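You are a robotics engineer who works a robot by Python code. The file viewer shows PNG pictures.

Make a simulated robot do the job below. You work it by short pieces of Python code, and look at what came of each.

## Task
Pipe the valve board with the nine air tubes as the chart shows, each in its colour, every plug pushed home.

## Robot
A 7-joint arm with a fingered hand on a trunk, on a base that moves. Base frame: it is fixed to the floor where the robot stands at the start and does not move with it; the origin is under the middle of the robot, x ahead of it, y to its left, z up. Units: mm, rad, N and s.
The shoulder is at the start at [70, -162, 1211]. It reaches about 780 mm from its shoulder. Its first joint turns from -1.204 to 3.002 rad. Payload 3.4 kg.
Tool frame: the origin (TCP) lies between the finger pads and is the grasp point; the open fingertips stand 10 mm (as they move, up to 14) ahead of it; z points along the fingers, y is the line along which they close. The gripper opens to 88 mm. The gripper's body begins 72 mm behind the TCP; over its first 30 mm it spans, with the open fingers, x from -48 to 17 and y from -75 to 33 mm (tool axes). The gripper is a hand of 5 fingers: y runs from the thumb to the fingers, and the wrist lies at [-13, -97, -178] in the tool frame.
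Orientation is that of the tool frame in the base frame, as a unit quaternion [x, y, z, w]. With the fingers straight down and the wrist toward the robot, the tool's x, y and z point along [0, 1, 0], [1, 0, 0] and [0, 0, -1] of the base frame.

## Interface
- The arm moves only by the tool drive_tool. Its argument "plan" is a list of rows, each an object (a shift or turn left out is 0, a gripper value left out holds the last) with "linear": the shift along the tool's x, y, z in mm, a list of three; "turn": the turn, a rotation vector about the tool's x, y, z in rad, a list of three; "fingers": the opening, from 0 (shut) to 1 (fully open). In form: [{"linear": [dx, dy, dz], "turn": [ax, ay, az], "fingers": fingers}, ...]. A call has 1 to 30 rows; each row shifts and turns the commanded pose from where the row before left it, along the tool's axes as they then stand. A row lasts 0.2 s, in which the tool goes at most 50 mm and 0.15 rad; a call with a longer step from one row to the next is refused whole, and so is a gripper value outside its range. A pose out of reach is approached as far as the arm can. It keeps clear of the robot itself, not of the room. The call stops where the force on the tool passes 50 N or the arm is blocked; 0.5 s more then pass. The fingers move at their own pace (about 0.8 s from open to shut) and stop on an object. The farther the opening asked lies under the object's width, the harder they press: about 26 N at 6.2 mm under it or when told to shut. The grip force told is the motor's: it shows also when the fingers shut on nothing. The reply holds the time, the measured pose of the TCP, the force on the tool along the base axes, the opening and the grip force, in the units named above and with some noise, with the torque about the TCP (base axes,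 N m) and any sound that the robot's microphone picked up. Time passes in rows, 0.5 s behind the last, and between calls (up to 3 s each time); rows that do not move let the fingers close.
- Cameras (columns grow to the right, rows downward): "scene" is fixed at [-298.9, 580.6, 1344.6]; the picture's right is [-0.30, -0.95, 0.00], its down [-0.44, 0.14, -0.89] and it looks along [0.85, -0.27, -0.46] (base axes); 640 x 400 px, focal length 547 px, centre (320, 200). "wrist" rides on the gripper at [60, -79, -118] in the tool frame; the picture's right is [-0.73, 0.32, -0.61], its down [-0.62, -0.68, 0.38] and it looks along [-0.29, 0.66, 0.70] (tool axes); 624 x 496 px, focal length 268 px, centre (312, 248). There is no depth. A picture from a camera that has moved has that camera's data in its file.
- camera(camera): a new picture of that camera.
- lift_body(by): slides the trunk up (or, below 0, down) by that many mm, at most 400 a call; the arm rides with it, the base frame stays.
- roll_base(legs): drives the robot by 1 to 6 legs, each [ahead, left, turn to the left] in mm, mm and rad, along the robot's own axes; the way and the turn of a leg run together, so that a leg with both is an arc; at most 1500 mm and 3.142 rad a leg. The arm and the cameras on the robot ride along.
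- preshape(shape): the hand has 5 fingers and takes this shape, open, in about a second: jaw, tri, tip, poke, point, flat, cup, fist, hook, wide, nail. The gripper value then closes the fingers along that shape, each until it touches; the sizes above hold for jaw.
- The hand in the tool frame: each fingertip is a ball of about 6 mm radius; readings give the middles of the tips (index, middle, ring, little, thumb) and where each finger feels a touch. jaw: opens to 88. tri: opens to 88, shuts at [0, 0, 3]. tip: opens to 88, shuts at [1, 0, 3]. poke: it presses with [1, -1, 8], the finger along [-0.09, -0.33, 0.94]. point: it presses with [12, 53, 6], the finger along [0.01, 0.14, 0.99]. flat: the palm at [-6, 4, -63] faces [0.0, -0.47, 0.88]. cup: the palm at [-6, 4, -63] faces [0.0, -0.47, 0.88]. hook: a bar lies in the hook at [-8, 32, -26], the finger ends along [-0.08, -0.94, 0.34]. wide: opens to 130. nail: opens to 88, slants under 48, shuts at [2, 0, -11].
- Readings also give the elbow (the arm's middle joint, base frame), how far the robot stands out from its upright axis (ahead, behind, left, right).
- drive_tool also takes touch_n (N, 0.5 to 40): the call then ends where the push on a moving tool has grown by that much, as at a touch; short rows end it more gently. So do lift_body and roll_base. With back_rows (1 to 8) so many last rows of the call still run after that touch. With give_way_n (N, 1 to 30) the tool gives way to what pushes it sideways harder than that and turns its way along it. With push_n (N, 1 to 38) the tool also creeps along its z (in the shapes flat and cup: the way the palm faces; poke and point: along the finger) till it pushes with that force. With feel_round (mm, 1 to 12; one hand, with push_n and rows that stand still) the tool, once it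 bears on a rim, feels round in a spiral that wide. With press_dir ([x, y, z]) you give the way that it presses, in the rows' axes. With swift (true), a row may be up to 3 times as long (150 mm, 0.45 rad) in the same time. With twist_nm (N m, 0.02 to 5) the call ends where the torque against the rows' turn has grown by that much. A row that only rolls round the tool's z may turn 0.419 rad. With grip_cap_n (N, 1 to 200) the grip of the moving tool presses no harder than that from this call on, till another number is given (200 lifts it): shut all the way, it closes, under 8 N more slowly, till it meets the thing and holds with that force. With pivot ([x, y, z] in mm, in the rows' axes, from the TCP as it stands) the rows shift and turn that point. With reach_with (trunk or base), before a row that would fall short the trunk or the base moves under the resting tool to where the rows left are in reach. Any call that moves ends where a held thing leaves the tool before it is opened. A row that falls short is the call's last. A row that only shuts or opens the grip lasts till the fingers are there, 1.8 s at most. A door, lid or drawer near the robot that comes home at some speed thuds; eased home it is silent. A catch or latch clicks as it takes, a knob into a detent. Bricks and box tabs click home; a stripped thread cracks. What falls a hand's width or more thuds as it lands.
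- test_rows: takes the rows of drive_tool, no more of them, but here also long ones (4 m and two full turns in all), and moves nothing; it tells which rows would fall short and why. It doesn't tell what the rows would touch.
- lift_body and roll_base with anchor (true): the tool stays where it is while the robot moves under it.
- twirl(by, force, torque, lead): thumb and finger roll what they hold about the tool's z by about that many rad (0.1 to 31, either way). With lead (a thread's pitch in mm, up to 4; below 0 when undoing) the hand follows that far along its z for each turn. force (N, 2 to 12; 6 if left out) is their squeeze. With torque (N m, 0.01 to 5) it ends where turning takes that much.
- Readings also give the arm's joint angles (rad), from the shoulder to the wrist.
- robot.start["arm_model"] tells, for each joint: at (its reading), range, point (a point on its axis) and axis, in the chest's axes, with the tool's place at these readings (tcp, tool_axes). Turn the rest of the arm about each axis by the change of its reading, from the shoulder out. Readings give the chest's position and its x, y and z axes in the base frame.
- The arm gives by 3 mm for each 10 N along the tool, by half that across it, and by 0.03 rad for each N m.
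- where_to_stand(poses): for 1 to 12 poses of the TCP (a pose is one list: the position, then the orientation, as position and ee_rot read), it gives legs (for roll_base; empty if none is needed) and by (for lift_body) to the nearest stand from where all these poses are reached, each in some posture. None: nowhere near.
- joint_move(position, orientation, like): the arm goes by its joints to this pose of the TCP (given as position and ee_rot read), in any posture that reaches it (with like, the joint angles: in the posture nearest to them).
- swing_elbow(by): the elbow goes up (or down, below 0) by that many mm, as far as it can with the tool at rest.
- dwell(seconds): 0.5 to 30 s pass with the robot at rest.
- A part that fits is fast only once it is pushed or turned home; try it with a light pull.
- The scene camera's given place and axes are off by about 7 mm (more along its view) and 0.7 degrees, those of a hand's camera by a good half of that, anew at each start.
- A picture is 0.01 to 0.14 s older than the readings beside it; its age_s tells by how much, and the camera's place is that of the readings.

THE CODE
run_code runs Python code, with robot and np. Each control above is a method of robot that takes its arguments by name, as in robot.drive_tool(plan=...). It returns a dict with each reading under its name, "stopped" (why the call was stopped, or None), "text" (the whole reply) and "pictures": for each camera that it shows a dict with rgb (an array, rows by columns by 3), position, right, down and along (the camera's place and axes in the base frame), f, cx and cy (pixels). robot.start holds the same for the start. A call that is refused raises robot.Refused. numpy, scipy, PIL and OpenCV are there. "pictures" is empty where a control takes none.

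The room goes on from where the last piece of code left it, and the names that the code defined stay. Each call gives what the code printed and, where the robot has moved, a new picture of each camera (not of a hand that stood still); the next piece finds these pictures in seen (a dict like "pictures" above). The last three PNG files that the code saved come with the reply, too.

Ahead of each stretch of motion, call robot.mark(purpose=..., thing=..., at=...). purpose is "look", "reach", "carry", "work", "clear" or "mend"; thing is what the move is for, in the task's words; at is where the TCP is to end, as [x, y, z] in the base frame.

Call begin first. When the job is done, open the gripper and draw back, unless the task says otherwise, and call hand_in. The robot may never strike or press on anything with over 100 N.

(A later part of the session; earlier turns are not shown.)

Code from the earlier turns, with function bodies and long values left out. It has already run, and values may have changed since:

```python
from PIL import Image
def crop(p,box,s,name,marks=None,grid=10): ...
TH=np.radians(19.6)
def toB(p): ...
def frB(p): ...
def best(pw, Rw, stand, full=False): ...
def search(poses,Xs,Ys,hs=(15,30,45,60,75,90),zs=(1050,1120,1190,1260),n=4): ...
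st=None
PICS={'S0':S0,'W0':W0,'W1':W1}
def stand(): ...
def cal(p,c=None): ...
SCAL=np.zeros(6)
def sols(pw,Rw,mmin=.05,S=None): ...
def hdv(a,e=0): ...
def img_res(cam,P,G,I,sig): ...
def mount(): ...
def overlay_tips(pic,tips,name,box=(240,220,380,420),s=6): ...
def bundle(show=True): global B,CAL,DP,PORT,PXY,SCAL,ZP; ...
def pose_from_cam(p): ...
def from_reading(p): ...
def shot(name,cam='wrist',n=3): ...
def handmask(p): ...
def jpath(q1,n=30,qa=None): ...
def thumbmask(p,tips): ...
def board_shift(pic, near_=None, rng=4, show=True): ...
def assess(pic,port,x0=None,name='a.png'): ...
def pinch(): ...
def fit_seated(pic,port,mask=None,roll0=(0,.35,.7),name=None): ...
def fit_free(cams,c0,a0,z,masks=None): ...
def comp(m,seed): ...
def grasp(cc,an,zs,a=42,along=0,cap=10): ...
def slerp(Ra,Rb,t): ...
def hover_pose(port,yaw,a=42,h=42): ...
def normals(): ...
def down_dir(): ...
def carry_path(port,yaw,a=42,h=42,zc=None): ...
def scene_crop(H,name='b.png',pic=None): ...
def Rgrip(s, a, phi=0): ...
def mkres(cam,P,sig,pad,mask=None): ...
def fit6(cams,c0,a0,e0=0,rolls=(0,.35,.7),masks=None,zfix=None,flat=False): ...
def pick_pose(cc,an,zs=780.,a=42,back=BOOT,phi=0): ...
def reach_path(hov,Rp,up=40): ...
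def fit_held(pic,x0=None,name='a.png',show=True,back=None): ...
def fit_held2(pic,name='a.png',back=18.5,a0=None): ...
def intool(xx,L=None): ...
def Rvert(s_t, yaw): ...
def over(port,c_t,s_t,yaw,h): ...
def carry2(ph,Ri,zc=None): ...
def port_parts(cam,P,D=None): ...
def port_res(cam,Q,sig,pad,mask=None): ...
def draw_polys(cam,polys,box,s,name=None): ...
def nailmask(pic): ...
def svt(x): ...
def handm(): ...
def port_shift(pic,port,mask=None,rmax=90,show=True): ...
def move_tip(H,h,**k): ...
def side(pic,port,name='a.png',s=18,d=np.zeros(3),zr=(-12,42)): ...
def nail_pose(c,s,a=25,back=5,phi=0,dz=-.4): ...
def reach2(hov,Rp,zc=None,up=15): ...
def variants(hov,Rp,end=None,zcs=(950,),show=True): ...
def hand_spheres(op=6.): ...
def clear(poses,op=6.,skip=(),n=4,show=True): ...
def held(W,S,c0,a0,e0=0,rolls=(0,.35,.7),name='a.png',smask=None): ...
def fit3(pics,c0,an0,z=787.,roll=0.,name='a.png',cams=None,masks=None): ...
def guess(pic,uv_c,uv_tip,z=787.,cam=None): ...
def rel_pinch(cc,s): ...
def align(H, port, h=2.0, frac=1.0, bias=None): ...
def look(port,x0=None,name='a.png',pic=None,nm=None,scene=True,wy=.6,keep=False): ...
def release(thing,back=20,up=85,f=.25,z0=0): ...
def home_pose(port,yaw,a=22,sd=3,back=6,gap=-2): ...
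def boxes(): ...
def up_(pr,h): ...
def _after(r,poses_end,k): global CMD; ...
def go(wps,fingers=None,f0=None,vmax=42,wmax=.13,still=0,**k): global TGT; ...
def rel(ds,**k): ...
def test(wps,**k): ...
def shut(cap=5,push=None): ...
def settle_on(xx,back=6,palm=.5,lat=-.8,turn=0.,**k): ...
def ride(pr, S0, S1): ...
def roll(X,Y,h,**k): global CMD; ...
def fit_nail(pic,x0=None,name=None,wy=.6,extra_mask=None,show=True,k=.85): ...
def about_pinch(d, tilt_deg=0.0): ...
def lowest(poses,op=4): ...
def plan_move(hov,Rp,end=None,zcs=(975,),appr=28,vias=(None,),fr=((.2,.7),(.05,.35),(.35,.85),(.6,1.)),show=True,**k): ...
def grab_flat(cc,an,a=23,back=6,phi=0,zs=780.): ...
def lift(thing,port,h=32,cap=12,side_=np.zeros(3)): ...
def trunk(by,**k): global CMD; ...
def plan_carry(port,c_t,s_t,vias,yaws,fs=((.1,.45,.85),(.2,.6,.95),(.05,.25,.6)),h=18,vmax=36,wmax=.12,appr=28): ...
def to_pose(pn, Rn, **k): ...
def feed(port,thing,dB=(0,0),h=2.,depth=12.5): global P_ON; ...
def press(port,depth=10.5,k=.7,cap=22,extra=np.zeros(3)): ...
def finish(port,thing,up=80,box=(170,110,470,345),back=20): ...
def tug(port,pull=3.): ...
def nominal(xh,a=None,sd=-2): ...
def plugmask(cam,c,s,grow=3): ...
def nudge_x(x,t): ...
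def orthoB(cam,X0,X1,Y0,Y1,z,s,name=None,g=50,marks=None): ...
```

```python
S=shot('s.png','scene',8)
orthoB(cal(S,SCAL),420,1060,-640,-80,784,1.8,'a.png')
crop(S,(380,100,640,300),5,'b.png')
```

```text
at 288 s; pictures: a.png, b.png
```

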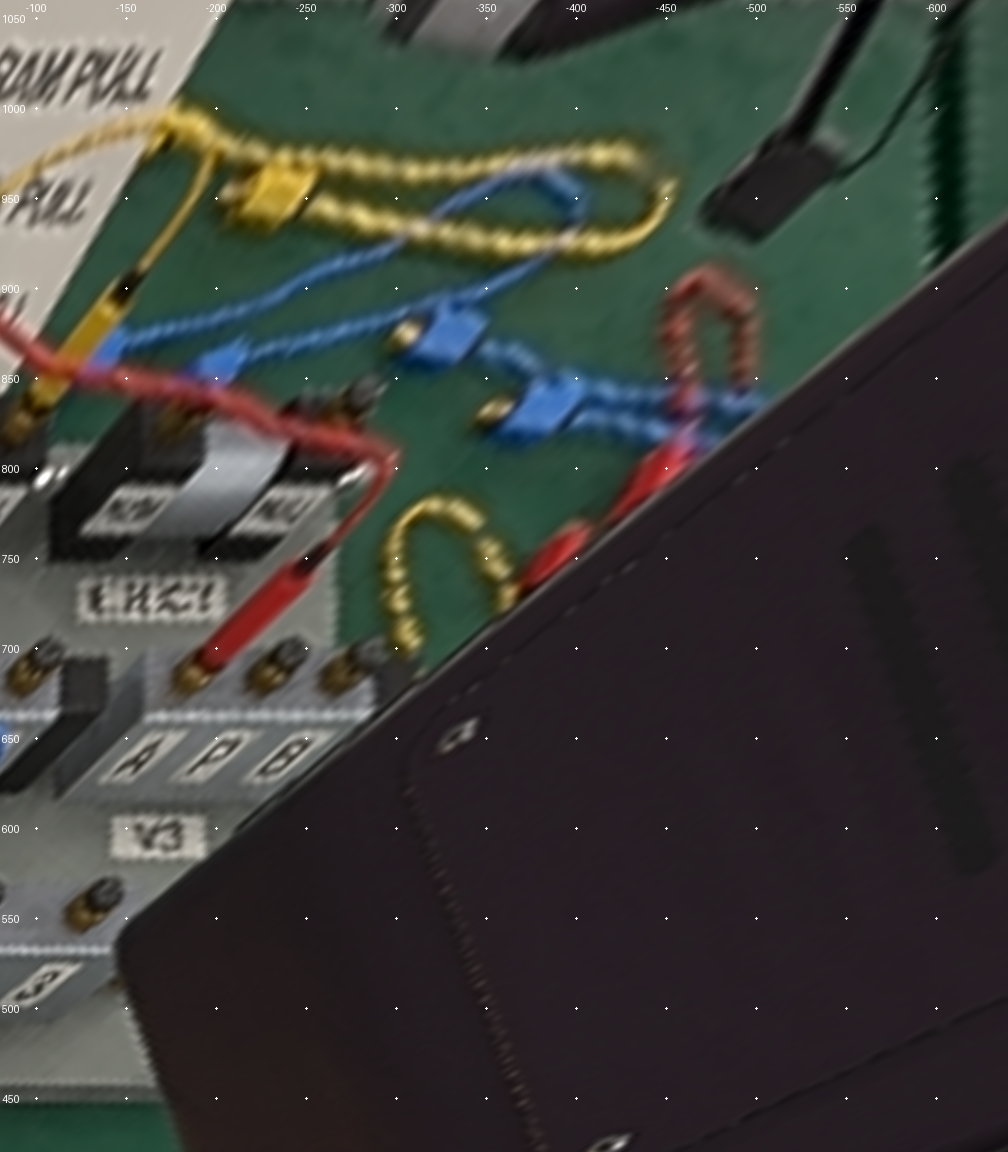

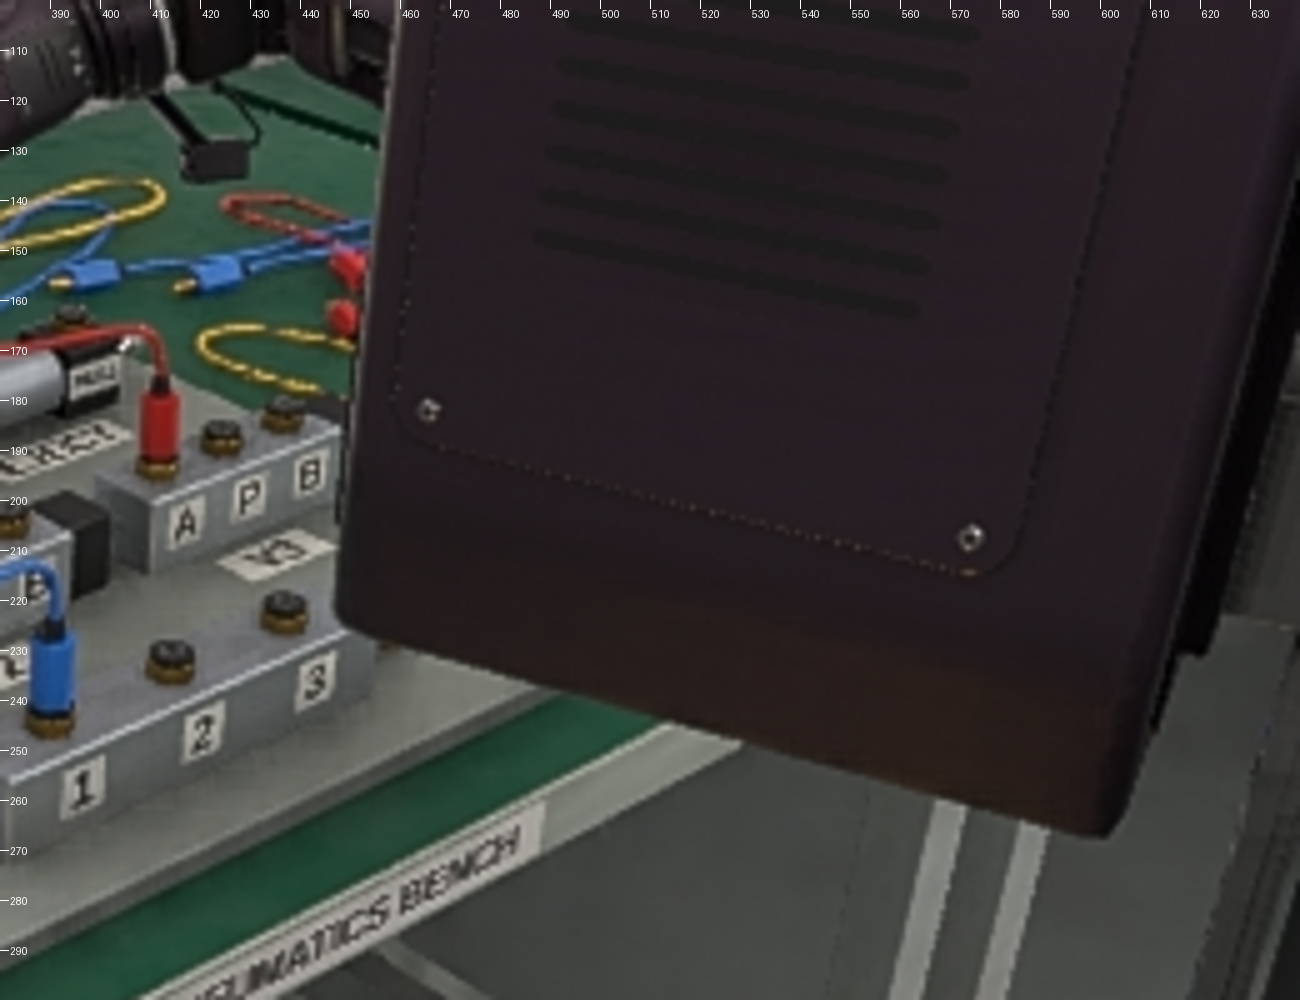

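```python
print(list(PICS)[:60],len(PICS))
S0=robot.start['pictures']['scene'];print(S0.keys())
Image.fromarray(S['rgb']).resize((1280,800),Image.BICUBIC).save('a.png')
W=shot('Wnow');Image.fromarray(W['rgb']).resize((1248,992),Image.BICUBIC).save('b.png')
print([ (k,np.round(toB(v['position']))) for k,v in PICS.items() if v['rgb'].shape[0]==496][:25])
```

```text
['S0', 'W0', 'W1', 'W2', 'S2', 'W3', 'S3', 'W4', 'S4', 'W5', 'S5', 'W5b', 'W6', 'W7', 'W8', 'W9', 'S9', 'W10', 'W11', 'W12', 'W13', 'W14', 'W15', 'S15', 'W16', 'S16', 'W17', 'S17', 'W18', 'S18', 'W19', 'S19', 'W20', 'W21', 'W22', 'W23', 'W24', 'W25', 'W26', 'S27', 'W27', 'W28', 'W29', 'W30', 'W31', 'S31', 'S32', 'W32', 'W33', 'W34', 'W35', 'W36', 'S36', 'W37', 'Sx', 'W38', 'S39', 'W39', 'W40', 'S40'] 195
dict_keys(['position', 'right', 'down', 'along', 'f', 'cx', 'cy', 'age_s', 'rgb'])
[('W0', array([ 238., -378., 1187.])), ('W1', array([ 239., -379., 1187.])), ('W2', array([ 494.,  -47., 1186.])), ('W3', array([ 647.,  221., 1186.])), ('W4', array([ 680.,  327., 1055.])), ('W5', array([696., 329., 945.])), ('W5b', array([696., 329., 945.])), ('W6', array([697., 329., 945.])), ('W7', array([670., 322., 918.])), ('W8', array([670., 322., 918.])), ('W9', array([670., 320., 977.])), ('W10', array([686., 352., 943.])), ('W11', array([623., 339., 944.])), ('W12', array([608., 341., 919.])), ('W13', array([610., 340., 939.])), ('W14', array([610., 340., 938.])), ('W15', array([550.,  72., 916.])), ('W16', array([554.,  73., 901.])), ('W17', array([552.,  74., 895.])), ('W18', array([547.,  71., 894.])), ('W19', array([546.,  71., 890.])), ('W20', array([546.,  72., 881.])), ('W21', array([547.,  69., 894.])), ('W22', array([547.,  69., 893.])), ('W23', array([544.,  70., 888.]))]
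at 288 s; pictures: a.png, b.png
```

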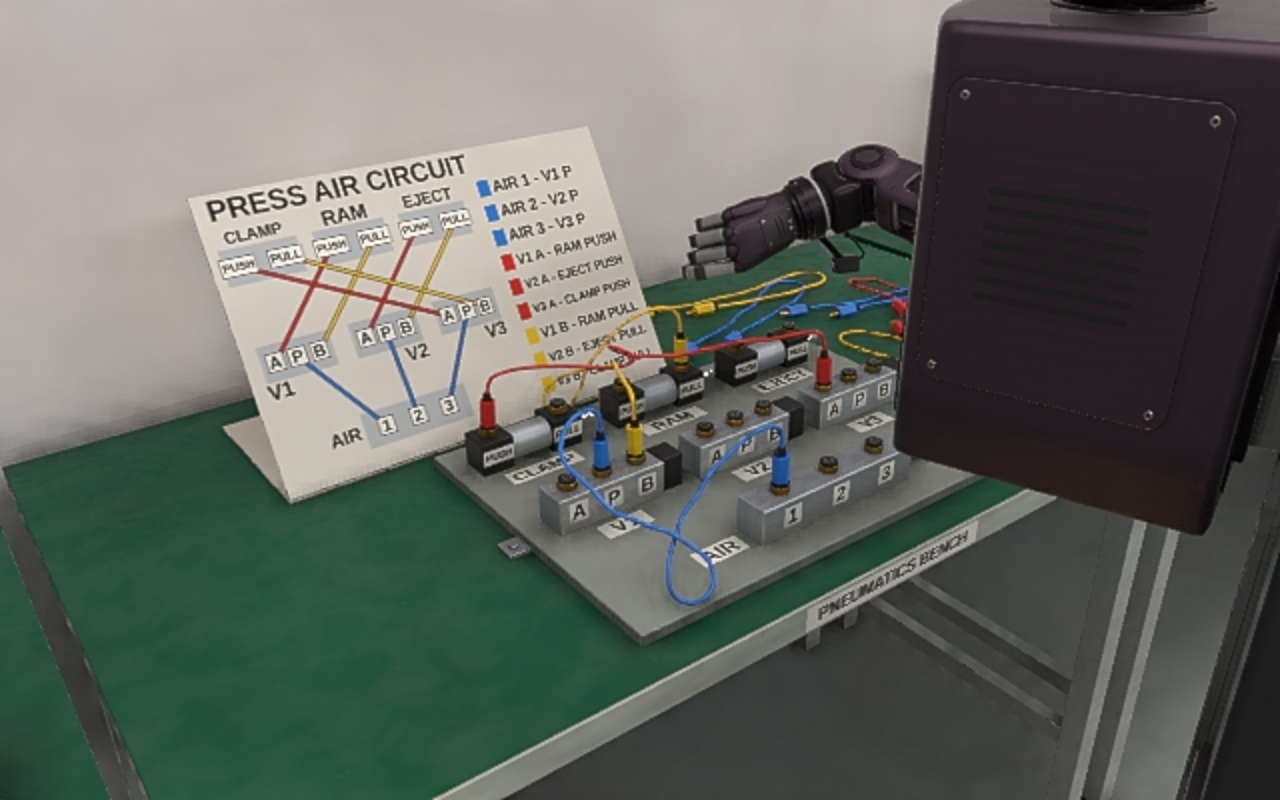

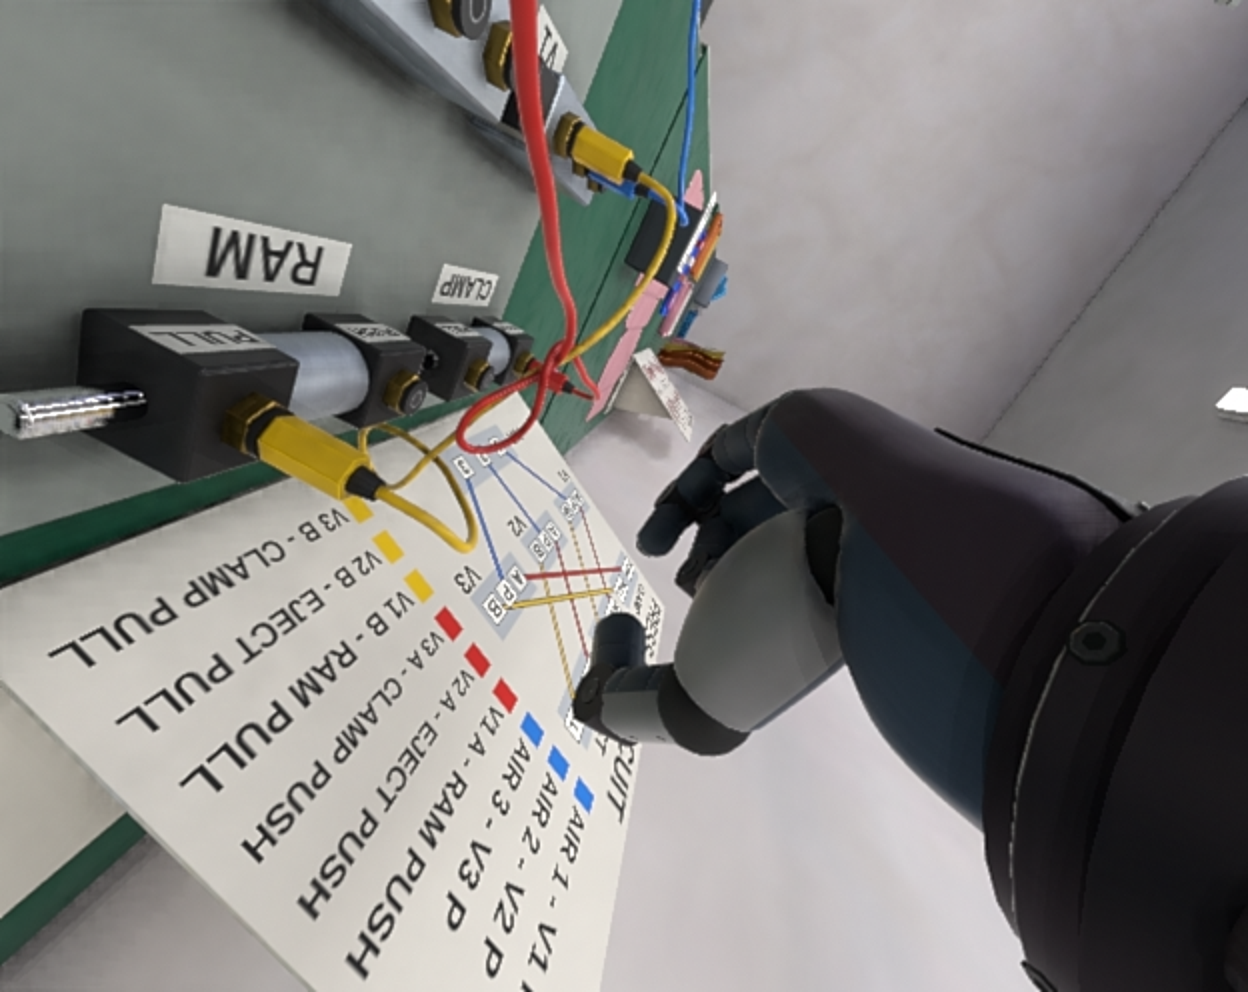

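```python
orthoB(cal(PICS['W1']),420,1060,-640,-80,784,1.8,'a.png')
orthoB(cal(PICS['S0'],SCAL),420,1060,-640,-80,784,1.8,'b.png')
Image.fromarray(PICS['W1']['rgb']).resize((1248,992),Image.BICUBIC).save('c.png')
```

```text
at 288 s; pictures: a.png, b.png, c.png
```

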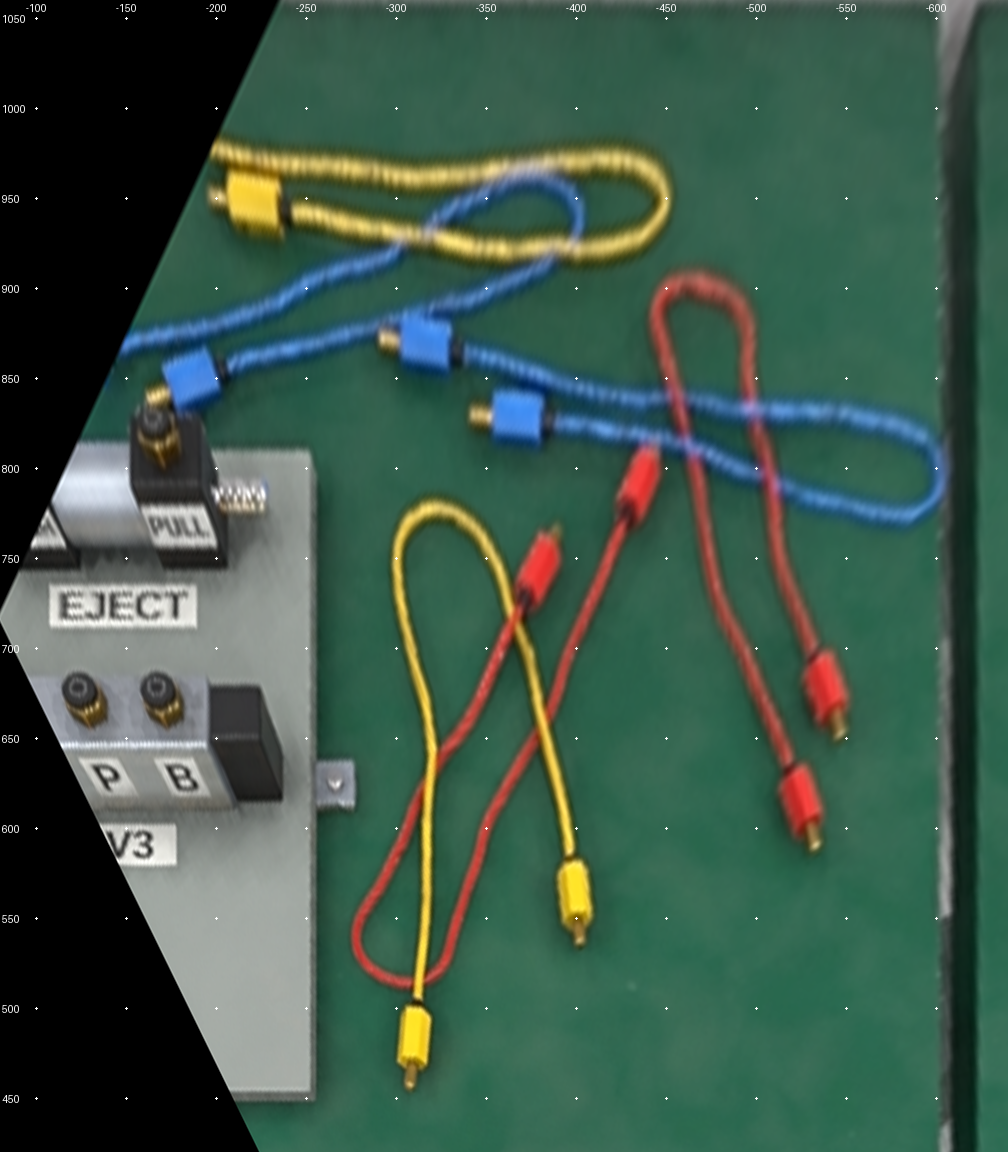

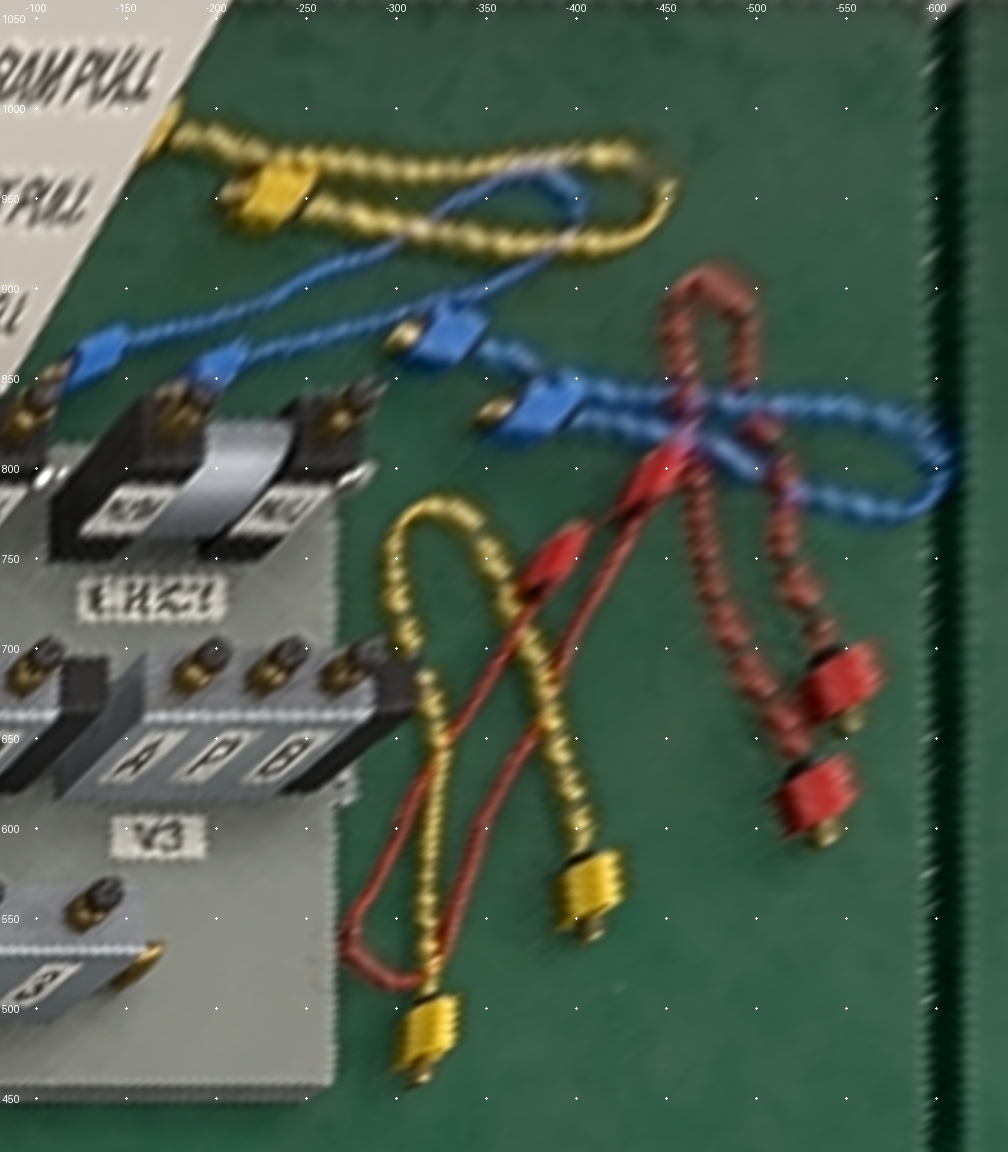

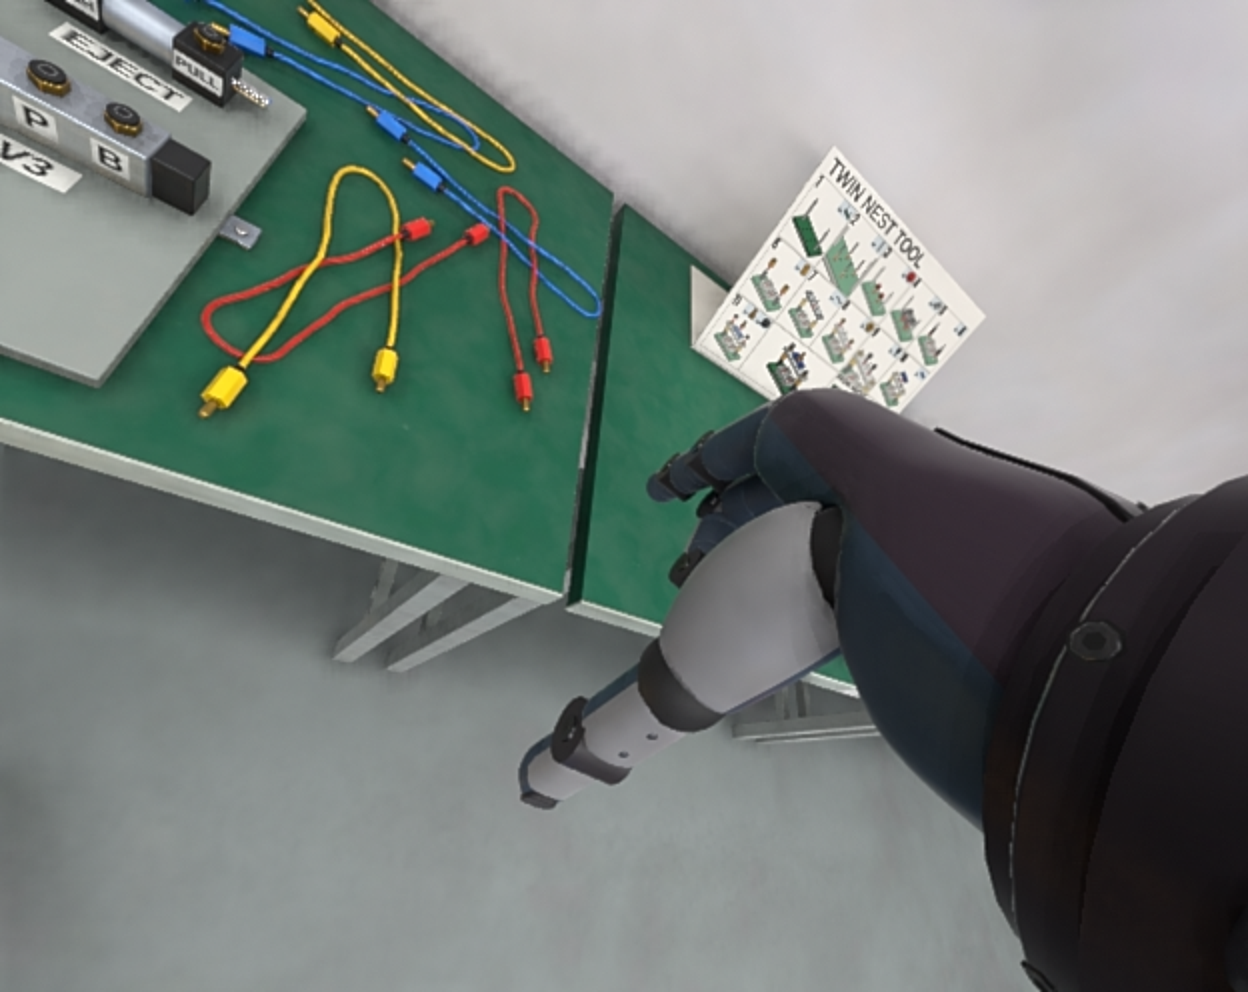

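```python
print(st['text'][:1500])
PL=dict(y1=(485,-310,176),y2=(563,-399,185),r3=(742,-380,-22),r4=(790,-434,-20),r1=(615,-524,196),r2=(677,-537,198),b1=(828,-368,88),b2=(868,-316,82),y3=(945,-222,80),y4=(980,-160,78),b3=(848,-188,112),b4=(858,-125,112))
def pk(n):
    X,Y,h=PL[n];c=frB(np.array([X,Y,787.]));return nail_pose(c,hdv(np.radians(h)+TH),23,6)
import time;t0=time.time()
print('Rb');search([pk('r2'),home_pose('EJpush',122),pk('r1'),home_pose('V2A',122)],(100,150,190),(-650,-550,-450,-350,-250,-150),hs=(15,30,45,60,75,90),zs=(1050,1120,1190),n=10);print(time.time()-t0)
```

```text
time: 287.8
position: [711.8, 218.3, 951.3]
ee_rot: [-0.344, 0.746, 0.225, 0.523]
force: [0.1, 0.5, -0.9]
torque: [0.01, -0.01, 0.02]
opening: 22.6
grip_force: 0.0
shape: nail
fingertips: [[1.9, 16.8, -9.8], [-7.0, -2.8, -39.4], [-20.6, -6.0, -46.6], [-29.9, -7.5, -51.9], [2.4, -17.7, -12.3]]
joint angles: [0.066, 0.869, 0.234, 1.428, 1.993, -1.169, -2.637]
elbow: [427.3, -52.1, 1011.4]
joints allow a turn about the tool's z of: [3.142, -3.665]
trunk travel left (down, up): [-688.0, 252.0]
robot x, y, heading: [87.0, 186.5, 0.686]
stands out: [505.0, 261.0, 261.0, 552.0]
chest position: [88.1, 184.9, 1201.3]
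chest axes: [[0.7711, 0.6367, -0.0001], [-0.6367, 0.7711, 0.0024], [0.0016, -0.0017, 1.0]]
Rb
   (0.46, 190, -550, 60, 1120, [0.46, 1.07, 0.72, 0.69])
   (0.4, 190, -550, 60, 1190, [0.43, 0.86, 0.68, 0.4])
   (0.4, 190, -550, 60, 1050, [0.4, 0.96, 0.61, 0.79])
   (0.4, 190, -650, 90, 1120, [0.4, 0.97, 0.63, 0.56])
   (0.39, 190, -550, 75, 1120, [0.39, 0.93, 0.64, 0.77])
   (0.38, 190, -650, 75, 1050, [0.46, 0.97, 0.61, 0.38])
   (0.37, 190, -550, 75, 1190, [0.37, 1.03, 0.64, 0.76])
   (0.37, 190, -650, 90, 1050, [0.37, 1.05, 0.46, 0.74])
   (0.33, 190, -550, 75, 1050, [0.33, 0.8, 0.47, 0.69])
   (0.3, 190, -450, 60, 1190, [0.3, 0.97, 0.57, 0.86])
0.28042078018188477
at 288 s; pictures: none, as the robot has not moved
```

```python
orthoB(cal(PICS['W1']),0,1100,-1100,200,0,.8,'a.png',g=100)
Image.fromarray(PICS['S0']['rgb']).resize((1280,800),Image.BICUBIC).save('b.png')
print([ (k,np.round(v['reply']['robot x, y, heading'],2).tolist(),round(v['reply']['chest position'][2])) for k,v in PICS.items() if k[0]=='S' and 'reply' in v][::4])
```

```text
Traceback (most recent call last):
  File "code204", line 3, in <module>
    print([ (k,np.round(v['reply']['robot x, y, heading'],2).tolist(),round(v['reply']['chest position'][2])) for k,v in PICS.items() if k[0]=='S' and 'reply' in v][::4])
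                        ~~~~~~~~~~^^^^^^^^^^^^^^^^^^^^^^^
KeyError: 'robot x, y, heading'
at 288 s; pictures: a.png, b.png
```

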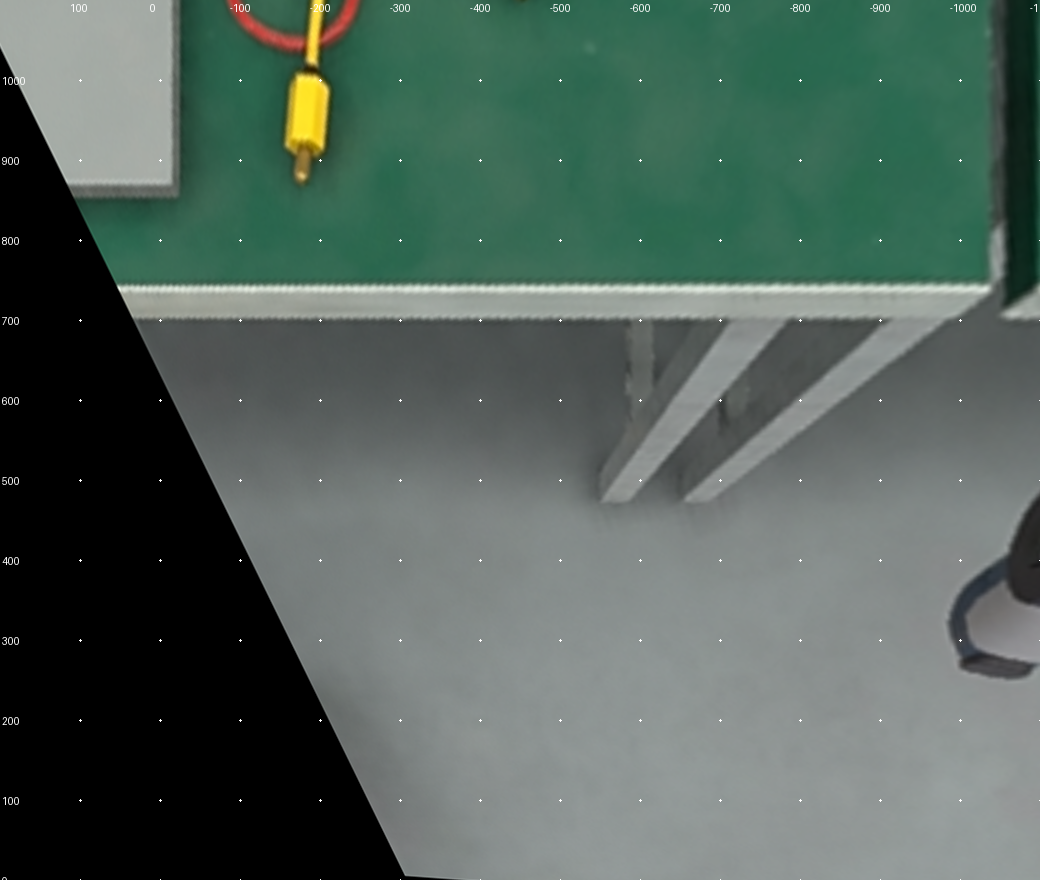

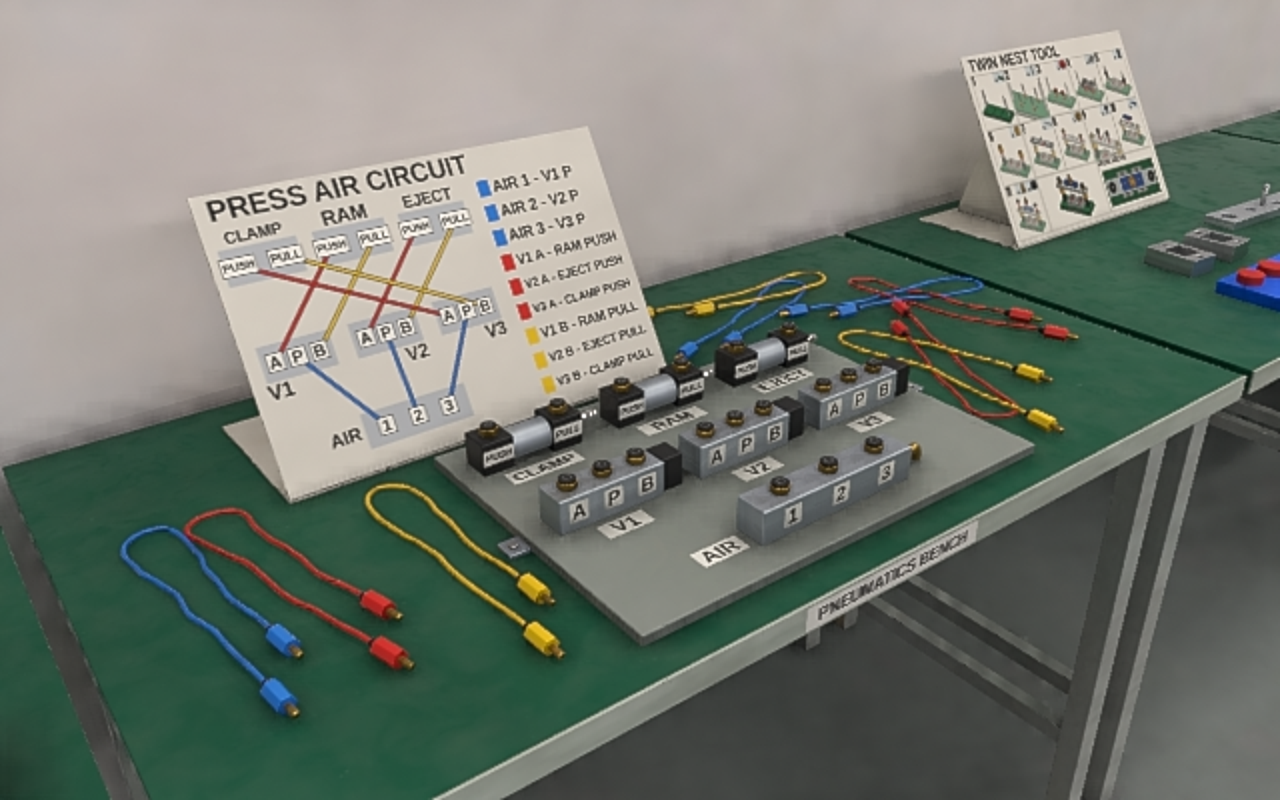

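```python
G=dict(Xs=(140,180),Ys=(-650,-600,-550,-500,-450,-400,-350,-300,-250,-200,-150),hs=(15,30,45,60,75,90),zs=(1050,1120,1190,1260),n=5)
print('Rb');search([pk('r2'),home_pose('EJpush',122),pk('r1'),home_pose('V2A',122)],**G)
print('Ba');search([pk('b1'),home_pose('V2P',122),pk('b2'),home_pose('AIR2',95)],**G)
print('Ya');search([pk('y1'),home_pose('V2B',122),pk('y2'),home_pose('EJpull',122)],**G)
print('Bb');search([pk('b3'),home_pose('V3P',122),pk('b4'),home_pose('AIR3',110)],**G)
print('Yb');search([pk('y3'),home_pose('V3B',122),pk('y4'),home_pose('CLpull',122)],**G)
print('Ra');search([pk('r4'),home_pose('RAMpush',122),pk('r3')],**G)
print('all');search([pk('r2'),home_pose('EJpush',122),pk('r1'),home_pose('V2A',122),pk('b1'),home_pose('V2P',122),pk('b2'),home_pose('AIR2',95),pk('y1'),home_pose('V2B',122),pk('y2'),home_pose('EJpull',122)],**G)
```

```text
Rb
   (0.42, 180, -550, 60, 1120, [0.42, 1.03, 0.68, 0.66])
   (0.42, 180, -600, 75, 1120, [0.42, 1.01, 0.68, 0.62])
   (0.4, 180, -600, 60, 1050, [0.43, 0.95, 0.65, 0.4])
   (0.37, 180, -550, 60, 1050, [0.37, 1.0, 0.59, 0.81])
   (0.37, 180, -600, 75, 1050, [0.37, 1.02, 0.53, 0.79])
Ba
   (0.56, 180, -250, 45, 1260, [0.69, 0.78, 0.58, 0.56])
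   (0.54, 180, -250, 60, 1260, [0.64, 0.68, 0.58, 0.54])
   (0.53, 180, -300, 60, 1260, [0.77, 0.77, 0.66, 0.53])
   (0.52, 180, -300, 75, 1260, [0.65, 0.69, 0.58, 0.52])
   (0.51, 180, -300, 45, 1260, [0.77, 0.9, 0.62, 0.51])
Ya
   (0.79, 140, -500, 75, 1260, [0.79, 0.95, 0.81, 0.86])
   (0.78, 140, -450, 60, 1260, [0.78, 0.97, 0.83, 0.87])
   (0.77, 180, -600, 90, 1260, [0.77, 0.78, 0.84, 0.87])
   (0.75, 140, -400, 60, 1260, [0.76, 1.03, 0.75, 0.94])
   (0.75, 140, -500, 60, 1260, [0.83, 0.75, 0.88, 0.77])
Bb
   (0.36, 180, -200, 60, 1260, [0.39, 0.47, 0.36, 0.38])
   (0.36, 180, -250, 75, 1260, [0.39, 0.37, 0.36, 0.38])
   (0.36, 180, -250, 60, 1260, [0.46, 0.53, 0.36, 0.41])
   (0.34, 180, -300, 75, 1260, [0.45, 0.43, 0.34, 0.41])
   (0.29, 180, -250, 30, 1190, [0.55, 0.44, 0.34, 0.29])
Yb
   (0.31, 180, -150, 60, 1120, [0.62, 0.31, 0.41, 0.69])
   (0.29, 180, -150, 45, 1120, [0.6, 0.29, 0.3, 0.82])
   (0.25, 180, -200, 60, 1120, [0.7, 0.25, 0.44, 0.79])
   (0.21, 180, -150, 60, 1050, [0.79, 0.21, 0.62, 0.56])
   (0.21, 180, -200, 45, 1120, [0.65, 0.21, 0.28, 0.95])
Ra
   (0.72, 140, -300, 90, 1120, [0.83, 0.78, 0.72])
   (0.71, 140, -150, 75, 1120, [0.71, 0.72, 0.73])
   (0.7, 140, -200, 75, 1120, [0.8, 0.76, 0.7])
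   (0.68, 180, -300, 90, 1120, [0.77, 0.7, 0.68])
   (0.68, 140, -200, 60, 1050, [0.68, 0.68, 0.68])
all
   (0.31, 180, -550, 60, 1190, [0.39, 0.81, 0.65, 0.35, 0.78, 0.68, 0.76, 0.31, 0.55, 0.88, 0.73, 1.06])
   (0.29, 180, -600, 75, 1190, [0.41, 0.79, 0.68, 0.29, 0.78, 0.65, 0.74, 0.39, 0.56, 0.88, 0.74, 1.08])
   (0.25, 180, -500, 60, 1260, [0.25, 0.71, 0.58, 0.38, 0.85, 0.67, 0.54, 0.32, 0.72, 0.87, 0.95, 0.96])
   (0.25, 180, -550, 75, 1260, [0.25, 0.69, 0.58, 0.33, 0.85, 0.64, 0.52, 0.43, 0.73, 0.85, 0.96, 0.95])
   (0.24, 180, -600, 60, 1050, [0.43, 0.95, 0.65, 0.4, 0.51, 0.74, 0.56, 0.24, 0.33, 0.75, 0.48, 0.89])
at 288 s; pictures: none, as the robot has not moved
```

```python
S1=(180,-540,np.radians(62),1190)
for nm,pr in [('r2',pk('r2')),('EJpush',home_pose('EJpush',122)),('r1',pk('r1')),('V2A',home_pose('V2A',122)),('b1',pk('b1')),('V2P',home_pose('V2P',122)),('b2',pk('b2')),('AIR2',home_pose('AIR2',95)),('y1',pk('y1')),('y2',pk('y2')),('EJpull',home_pose('EJpull',122))]:
    m,q,e=best(*pr,S1,True);print(nm,round(m,2),q.round(2),e.round())
print([(round(j['range'][0],2),round(j['range'][1],2)) for j in robot.start['arm_model']['joints']] if 'joints' in robot.start['arm_model'] else robot.start['arm_model'])
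```

```text
r2 0.38 [ 0.62  1.47 -1.64  1.18 -0.25  1.03  1.33] [ 103. -464.  -50.]
EJpush 0.89 [ 1.06  0.86 -1.67  1.24 -0.81 -0.35  0.96] [ 263. -376. -111.]
r1 0.33 [-0.82  1.18  0.22  1.53  2.17 -1.02 -1.3 ] [   7. -447.  -97.]
V2A 0.51 [ 1.22  0.3  -1.95  0.86 -0.36 -0.49  0.82] [ 351. -224. -113.]
b1 0.79 [ 0.37  1.27 -0.98  1.45  0.35 -0.63  2.12] [ 126. -447. -101.]
V2P 0.79 [ 1.12  0.47 -1.71  1.14 -0.36 -0.57  0.55] [ 327. -275. -130.]
b2 0.8 [ 0.91  1.11 -1.55  1.15  0.52 -0.61  2.17] [ 199. -424.  -99.]
AIR2 0.32 [ 0.61 -0.06 -0.78  1.12 -0.79 -1.09 -0.04] [ 262. -121. -240.]
y1 0.52 [ 0.94  1.21 -1.85  1.99  0.41 -0.22  1.21] [ 174. -439.  -85.]
y2 0.72 [-0.28  1.3  -0.43  1.8   2.01 -0.54 -0.75] [  68. -454.  -98.]
EJpull 1.01 [ 0.8   1.09 -1.41  1.5  -0.87 -0.36  0.87] [ 193. -421. -112.]
{'at': [-0.26686, 2.54591, -0.36931, 2.14344, 0.70389, -0.05428, 1.74934], 'range': [[-1.15192, 2.96706], [-0.40143, 2.56563], [-2.56563, 2.56563], [0.03491, 2.51327], [-2.86234, 2.86234], [-1.41372, 1.41372], [-3.00197, 3.00197]], 'point': [[69.7, -92.7, 0.2], [69.7, -159.3, 0.3], [89.9, -211.1, 74.4], [161.2, -340.7, 234.8], [229.0, -354.4, 180.1], [334.3, -345.4, 37.4], [367.4, -345.5, -6.5]], 'axis': [[0.0, -1.0, 0.002], [-0.9647, 0.0005, 0.2634], [0.2181, -0.5595, 0.7996], [0.4861, 0.7728, 0.4081], [0.5932, 0.0512, -0.8035], [0.7859, 0.1798, 0.5916], [0.6017, -0.0021, -0.7987]], 'slides': [False, False, False, False, False, False, False], 'tcp': [431.2, -333.2, -140.4], 'tool_axes': [[-0.0004, 1.0, -0.003], [1.0, 0.0004, -0.0001], [-0.0001, -0.003, -1.0]]}
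at 288 s; pictures: none, as the robot has not moved
```

```python
np.set_printoptions(suppress=True,linewidth=160)
for nm,pr in [('r2',pk('r2')),('EJpush',home_pose('EJpush',122)),('V2A',home_pose('V2A',122)),('b1',pk('b1')),('AIR2',home_pose('AIR2',95))]:
    Q,e,m=sols(*pr,S=S1);print(nm,len(Q))
    for q,ee,mm in list(zip(Q,e,m))[::max(1,len(Q)//14)]: print('    ',q.round(2),toB(ee).round(),round(mm,2))
```

```text
r2 14
     [ 0.03  1.45 -0.94  1.18  2.74 -1.06 -1.72] [ 630. -680. 1131.] 0.12
     [-0.28  1.4  -0.52  1.18  2.6  -1.09 -1.65] [ 623. -690. 1119.] 0.27
     [-0.41  1.34 -0.28  1.18  2.46 -1.14 -1.57] [ 614. -699. 1107.] 0.28
     [-0.46  1.27 -0.12  1.18  2.33 -1.19 -1.51] [ 605. -706. 1093.] 0.22
     [-0.47  1.2   0.    1.18  2.21 -1.25 -1.46] [ 596. -711. 1079.] 0.16
     [-0.46  1.14  0.11  1.18  2.09 -1.32 -1.41] [ 587. -713. 1064.] 0.1
     [ 1.16  1.44 -2.29  1.18 -0.1   1.02  1.24] [ 644. -653. 1149.] 0.28
     [ 0.62  1.47 -1.64  1.18 -0.25  1.03  1.33] [ 638. -667. 1140.] 0.38
     [ 0.03  1.45 -0.94  1.18 -0.4   1.06  1.42] [ 630. -680. 1131.] 0.36
     [-0.28  1.4  -0.52  1.18 -0.54  1.09  1.5 ] [ 623. -690. 1119.] 0.32
     [-0.41  1.34 -0.28  1.18 -0.68  1.14  1.57] [ 614. -699. 1107.] 0.28
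     [-0.46  1.27 -0.12  1.18 -0.81  1.19  1.63] [ 605. -706. 1093.] 0.22
     [-0.47  1.2   0.    1.18 -0.93  1.25  1.68] [ 596. -711. 1079.] 0.16
     [-0.46  1.14  0.11  1.18 -1.05  1.32  1.73] [ 587. -713. 1064.] 0.1
EJpush 59
     [ 1.42  0.74 -2.38  1.24 -0.84 -0.6   1.45] [ 635. -436. 1134.] 0.19
     [ 1.06  0.86 -1.67  1.24 -0.81 -0.35  0.96] [ 635. -485. 1079.] 0.89
     [ 0.67  0.79 -0.93  1.24 -0.09 -0.18 -0.21] [ 607. -509. 1017.] 1.19
     [ 0.45  0.57 -0.35  1.24  0.78 -0.32 -1.52] [ 558. -503.  963.] 0.97
     [ 0.42  0.29  0.11  1.24  0.85 -0.57 -2.04] [ 503. -468.  932.] 0.69
     [ 0.51  0.03  0.54  1.24  0.72 -0.8  -2.41] [ 454. -413.  932.] 0.43
     [ 0.7  -0.17  1.    1.24  0.52 -0.99 -2.74] [ 427. -354.  964.] 0.23
     [ 1.25 -0.21  2.01  1.24  0.02 -1.17  2.84] [ 455. -281. 1081.] 0.16
     [ 1.46 -0.03  2.49  1.24 -0.25 -1.13  2.49] [ 503. -287. 1135.] 0.08
     [ 1.17  0.85 -1.86  1.24  2.29  0.41 -2.03] [ 638. -474. 1094.] 0.57
     [ 0.75  0.82 -1.11  1.24  2.75  0.2  -2.93] [ 616. -506. 1032.] 0.07
     [ 0.43  0.5  -0.23  1.24 -2.31  0.38  1.46] [ 545. -497.  952.] 0.56
     [ 0.43  0.22  0.22  1.24 -2.32  0.63  1.  ] [ 489. -456.  929.] 0.55
     [ 0.54 -0.03  0.65  1.24 -2.46  0.85  0.65] [ 445. -398.  937.] 0.37
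     [ 0.76 -0.2   1.12  1.24 -2.68  1.03  0.31] [ 424. -340.  976.] 0.19
V2A 37
     [ 1.39  0.18 -2.48  0.86 -0.28 -0.56  1.26] [ 526. -307. 1112.] 0.09
     [ 1.31  0.25 -2.22  0.86 -0.32 -0.53  1.05] [ 537. -322. 1096.] 0.34
     [ 1.22  0.3  -1.95  0.86 -0.36 -0.49  0.82] [ 543. -335. 1077.] 0.61
     [ 1.12  0.32 -1.68  0.86 -0.37 -0.44  0.57] [ 543. -347. 1056.] 0.72
     [ 1.02  0.32 -1.41  0.86 -0.36 -0.4   0.3 ] [ 537. -357. 1035.] 0.72
     [ 0.92  0.29 -1.13  0.86 -0.31 -0.36  0.  ] [ 526. -364. 1015.] 0.69
     [ 0.83  0.23 -0.87  0.86 -0.23 -0.33 -0.33] [ 510. -367.  997.] 0.64
     [ 0.76  0.16 -0.61  0.86 -0.11 -0.31 -0.71] [ 490. -367.  983.] 0.56
     [ 0.71  0.07 -0.37  0.86  0.03 -0.3  -1.1 ] [ 468. -363.  974.] 0.47
     [ 0.69 -0.03 -0.12  0.86  0.16 -0.32 -1.48] [ 446. -356.  969.] 0.38
     [ 0.69 -0.13  0.12  0.86  0.27 -0.34 -1.84] [ 424. -345.  971.] 0.28
     [ 0.71 -0.22  0.36  0.86  0.34 -0.38 -2.16] [ 404. -333.  978.] 0.18
     [ 0.76 -0.31  0.62  0.86  0.37 -0.42 -2.45] [ 388. -319.  989.] 0.09
     [ 1.38 -0.34  2.44  0.86  0.09 -0.63  2.38] [ 414. -259. 1112.] 0.07
     [ 1.22  0.3  -1.95  0.86  2.78  0.49 -2.33] [ 543. -335. 1077.] 0.08
     [ 1.12  0.32 -1.68  0.86  2.77  0.44 -2.57] [ 543. -347. 1056.] 0.09
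     [ 1.02  0.32 -1.41  0.86  2.78  0.4  -2.84] [ 537. -357. 1035.] 0.08
     [ 0.73 -0.27  0.49  0.86 -2.79  0.4   0.83] [ 396. -326.  983.] 0.08
     [ 0.79 -0.35  0.75  0.86 -2.77  0.44  0.56] [ 382. -312.  997.] 0.05
b1 51
     [ 1.4   1.23 -2.39  1.45  0.16 -0.53  2.79] [ 659. -583. 1149.] 0.18
     [ 0.63  1.3  -1.34  1.45  0.31 -0.6   2.27] [ 642. -628. 1106.] 0.73
     [ 0.07  1.15 -0.49  1.45  0.39 -0.69  1.84] [ 614. -653. 1054.] 0.72
     [-0.06  0.92 -0.07  1.45  0.39 -0.8   1.46] [ 577. -653. 1000.] 0.61
     [-0.03  0.68  0.23  1.45  0.34 -0.9   1.11] [ 539. -629.  954.] 0.51
     [ 0.07  0.46  0.49  1.45  0.26 -0.98  0.78] [ 505. -585.  921.] 0.43
     [ 0.21  0.26  0.75  1.45  0.15 -1.04  0.46] [ 480. -527.  908.] 0.37
     [ 0.4   0.11  1.02  1.45  0.03 -1.07  0.14] [ 468. -464.  916.] 0.35
     [ 0.62  0.02  1.32  1.45 -0.09 -1.06 -0.18] [ 470. -406.  943.] 0.35
     [ 0.86 -0.    1.63  1.45 -0.21 -1.02 -0.5 ] [ 487. -361.  987.] 0.4
     [ 1.09  0.05  1.94  1.45 -0.3  -0.95 -0.82] [ 516. -337. 1039.] 0.45
     [ 1.3   0.17  2.23  1.45 -0.37 -0.85 -1.16] [ 552. -336. 1092.] 0.33
     [ 1.47  0.34  2.5   1.45 -0.4  -0.75 -1.52] [ 590. -360. 1139.] 0.07
     [ 0.07  1.15 -0.49  1.45 -2.75  0.69 -1.3 ] [ 614. -653. 1054.] 0.11
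     [-0.06  0.92 -0.07  1.45 -2.75  0.8  -1.68] [ 577. -653. 1000.] 0.11
     [-0.03  0.68  0.23  1.45 -2.8   0.9  -2.03] [ 539. -629.  954.] 0.06
     [1.36 0.22 2.32 1.45 2.76 0.82 1.87] [ 565. -341. 1109.] 0.11
AIR2 27
     [ 1.41 -0.08 -2.41  1.12  0.43 -1.28  0.97] [ 455. -269. 1120.] 0.14
     [ 1.36 -0.04 -2.3   1.12  0.35 -1.31  0.9 ] [ 465. -275. 1108.] 0.11
     [ 1.31  0.   -2.19  1.12  0.26 -1.33  0.82] [ 472. -283. 1096.] 0.08
     [ 1.26  0.04 -2.07  1.12  0.17 -1.35  0.75] [ 478. -291. 1082.] 0.07
     [ 1.2   0.07 -1.96  1.12  0.08 -1.35  0.67] [ 482. -299. 1068.] 0.06
     [ 1.14  0.09 -1.84  1.12 -0.01 -1.36  0.59] [ 484. -307. 1054.] 0.06
     [ 1.08  0.1  -1.72  1.12 -0.1  -1.35  0.52] [ 483. -315. 1040.] 0.06
     [ 1.01  0.11 -1.6   1.12 -0.19 -1.34  0.44] [ 481. -323. 1025.] 0.07
     [ 0.95  0.1  -1.48  1.12 -0.28 -1.32  0.36] [ 476. -331. 1012.] 0.09
     [ 0.89  0.09 -1.36  1.12 -0.37 -1.3   0.29] [ 469. -338.  999.] 0.11
     [ 0.82  0.08 -1.24  1.12 -0.46 -1.27  0.22] [ 460. -345.  986.] 0.14
     [ 0.76  0.05 -1.12  1.12 -0.54 -1.23  0.15] [ 450. -351.  975.] 0.18
     [ 0.71  0.02 -1.    1.12 -0.63 -1.19  0.08] [ 438. -357.  965.] 0.22
     [ 0.66 -0.02 -0.89  1.12 -0.71 -1.14  0.02] [ 424. -362.  957.] 0.27
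     [ 0.61 -0.06 -0.78  1.12 -0.79 -1.09 -0.04] [ 410. -365.  950.] 0.32
     [ 0.57 -0.11 -0.67  1.12 -0.87 -1.04 -0.1 ] [ 394. -368.  945.] 0.29
     [ 0.53 -0.16 -0.56  1.12 -0.95 -0.98 -0.15] [ 378. -370.  941.] 0.24
     [ 0.5  -0.22 -0.45  1.12 -1.02 -0.92 -0.21] [ 361. -370.  940.] 0.18
     [ 0.47 -0.28 -0.34  1.12 -1.1  -0.85 -0.25] [ 345. -370.  940.] 0.12
     [ 0.45 -0.34 -0.23  1.12 -1.18 -0.78 -0.3 ] [ 329. -368.  942.] 0.06
     [ 1.41 -0.08 -2.41  1.12 -2.71  1.28 -2.17] [ 455. -269. 1120.] 0.14
     [ 1.36 -0.04 -2.3   1.12 -2.79  1.31 -2.25] [ 465. -275. 1108.] 0.07
     [ 0.89  0.09 -1.36  1.12  2.77  1.3  -2.85] [ 469. -338.  999.] 0.09
     [ 0.82  0.08 -1.24  1.12  2.68  1.27 -2.92] [ 460. -345.  986.] 0.08
     [ 0.5  -0.22 -0.45  1.12  2.12  0.92  2.94] [ 361. -370.  940.] 0.07
     [ 0.47 -0.28 -0.34  1.12  2.04  0.85  2.89] [ 345. -370.  940.] 0.11
     [ 0.45 -0.34 -0.23  1.12  1.96  0.78  2.85] [ 329. -368.  942.] 0.06
at 288 s; pictures: none, as the robot has not moved
```

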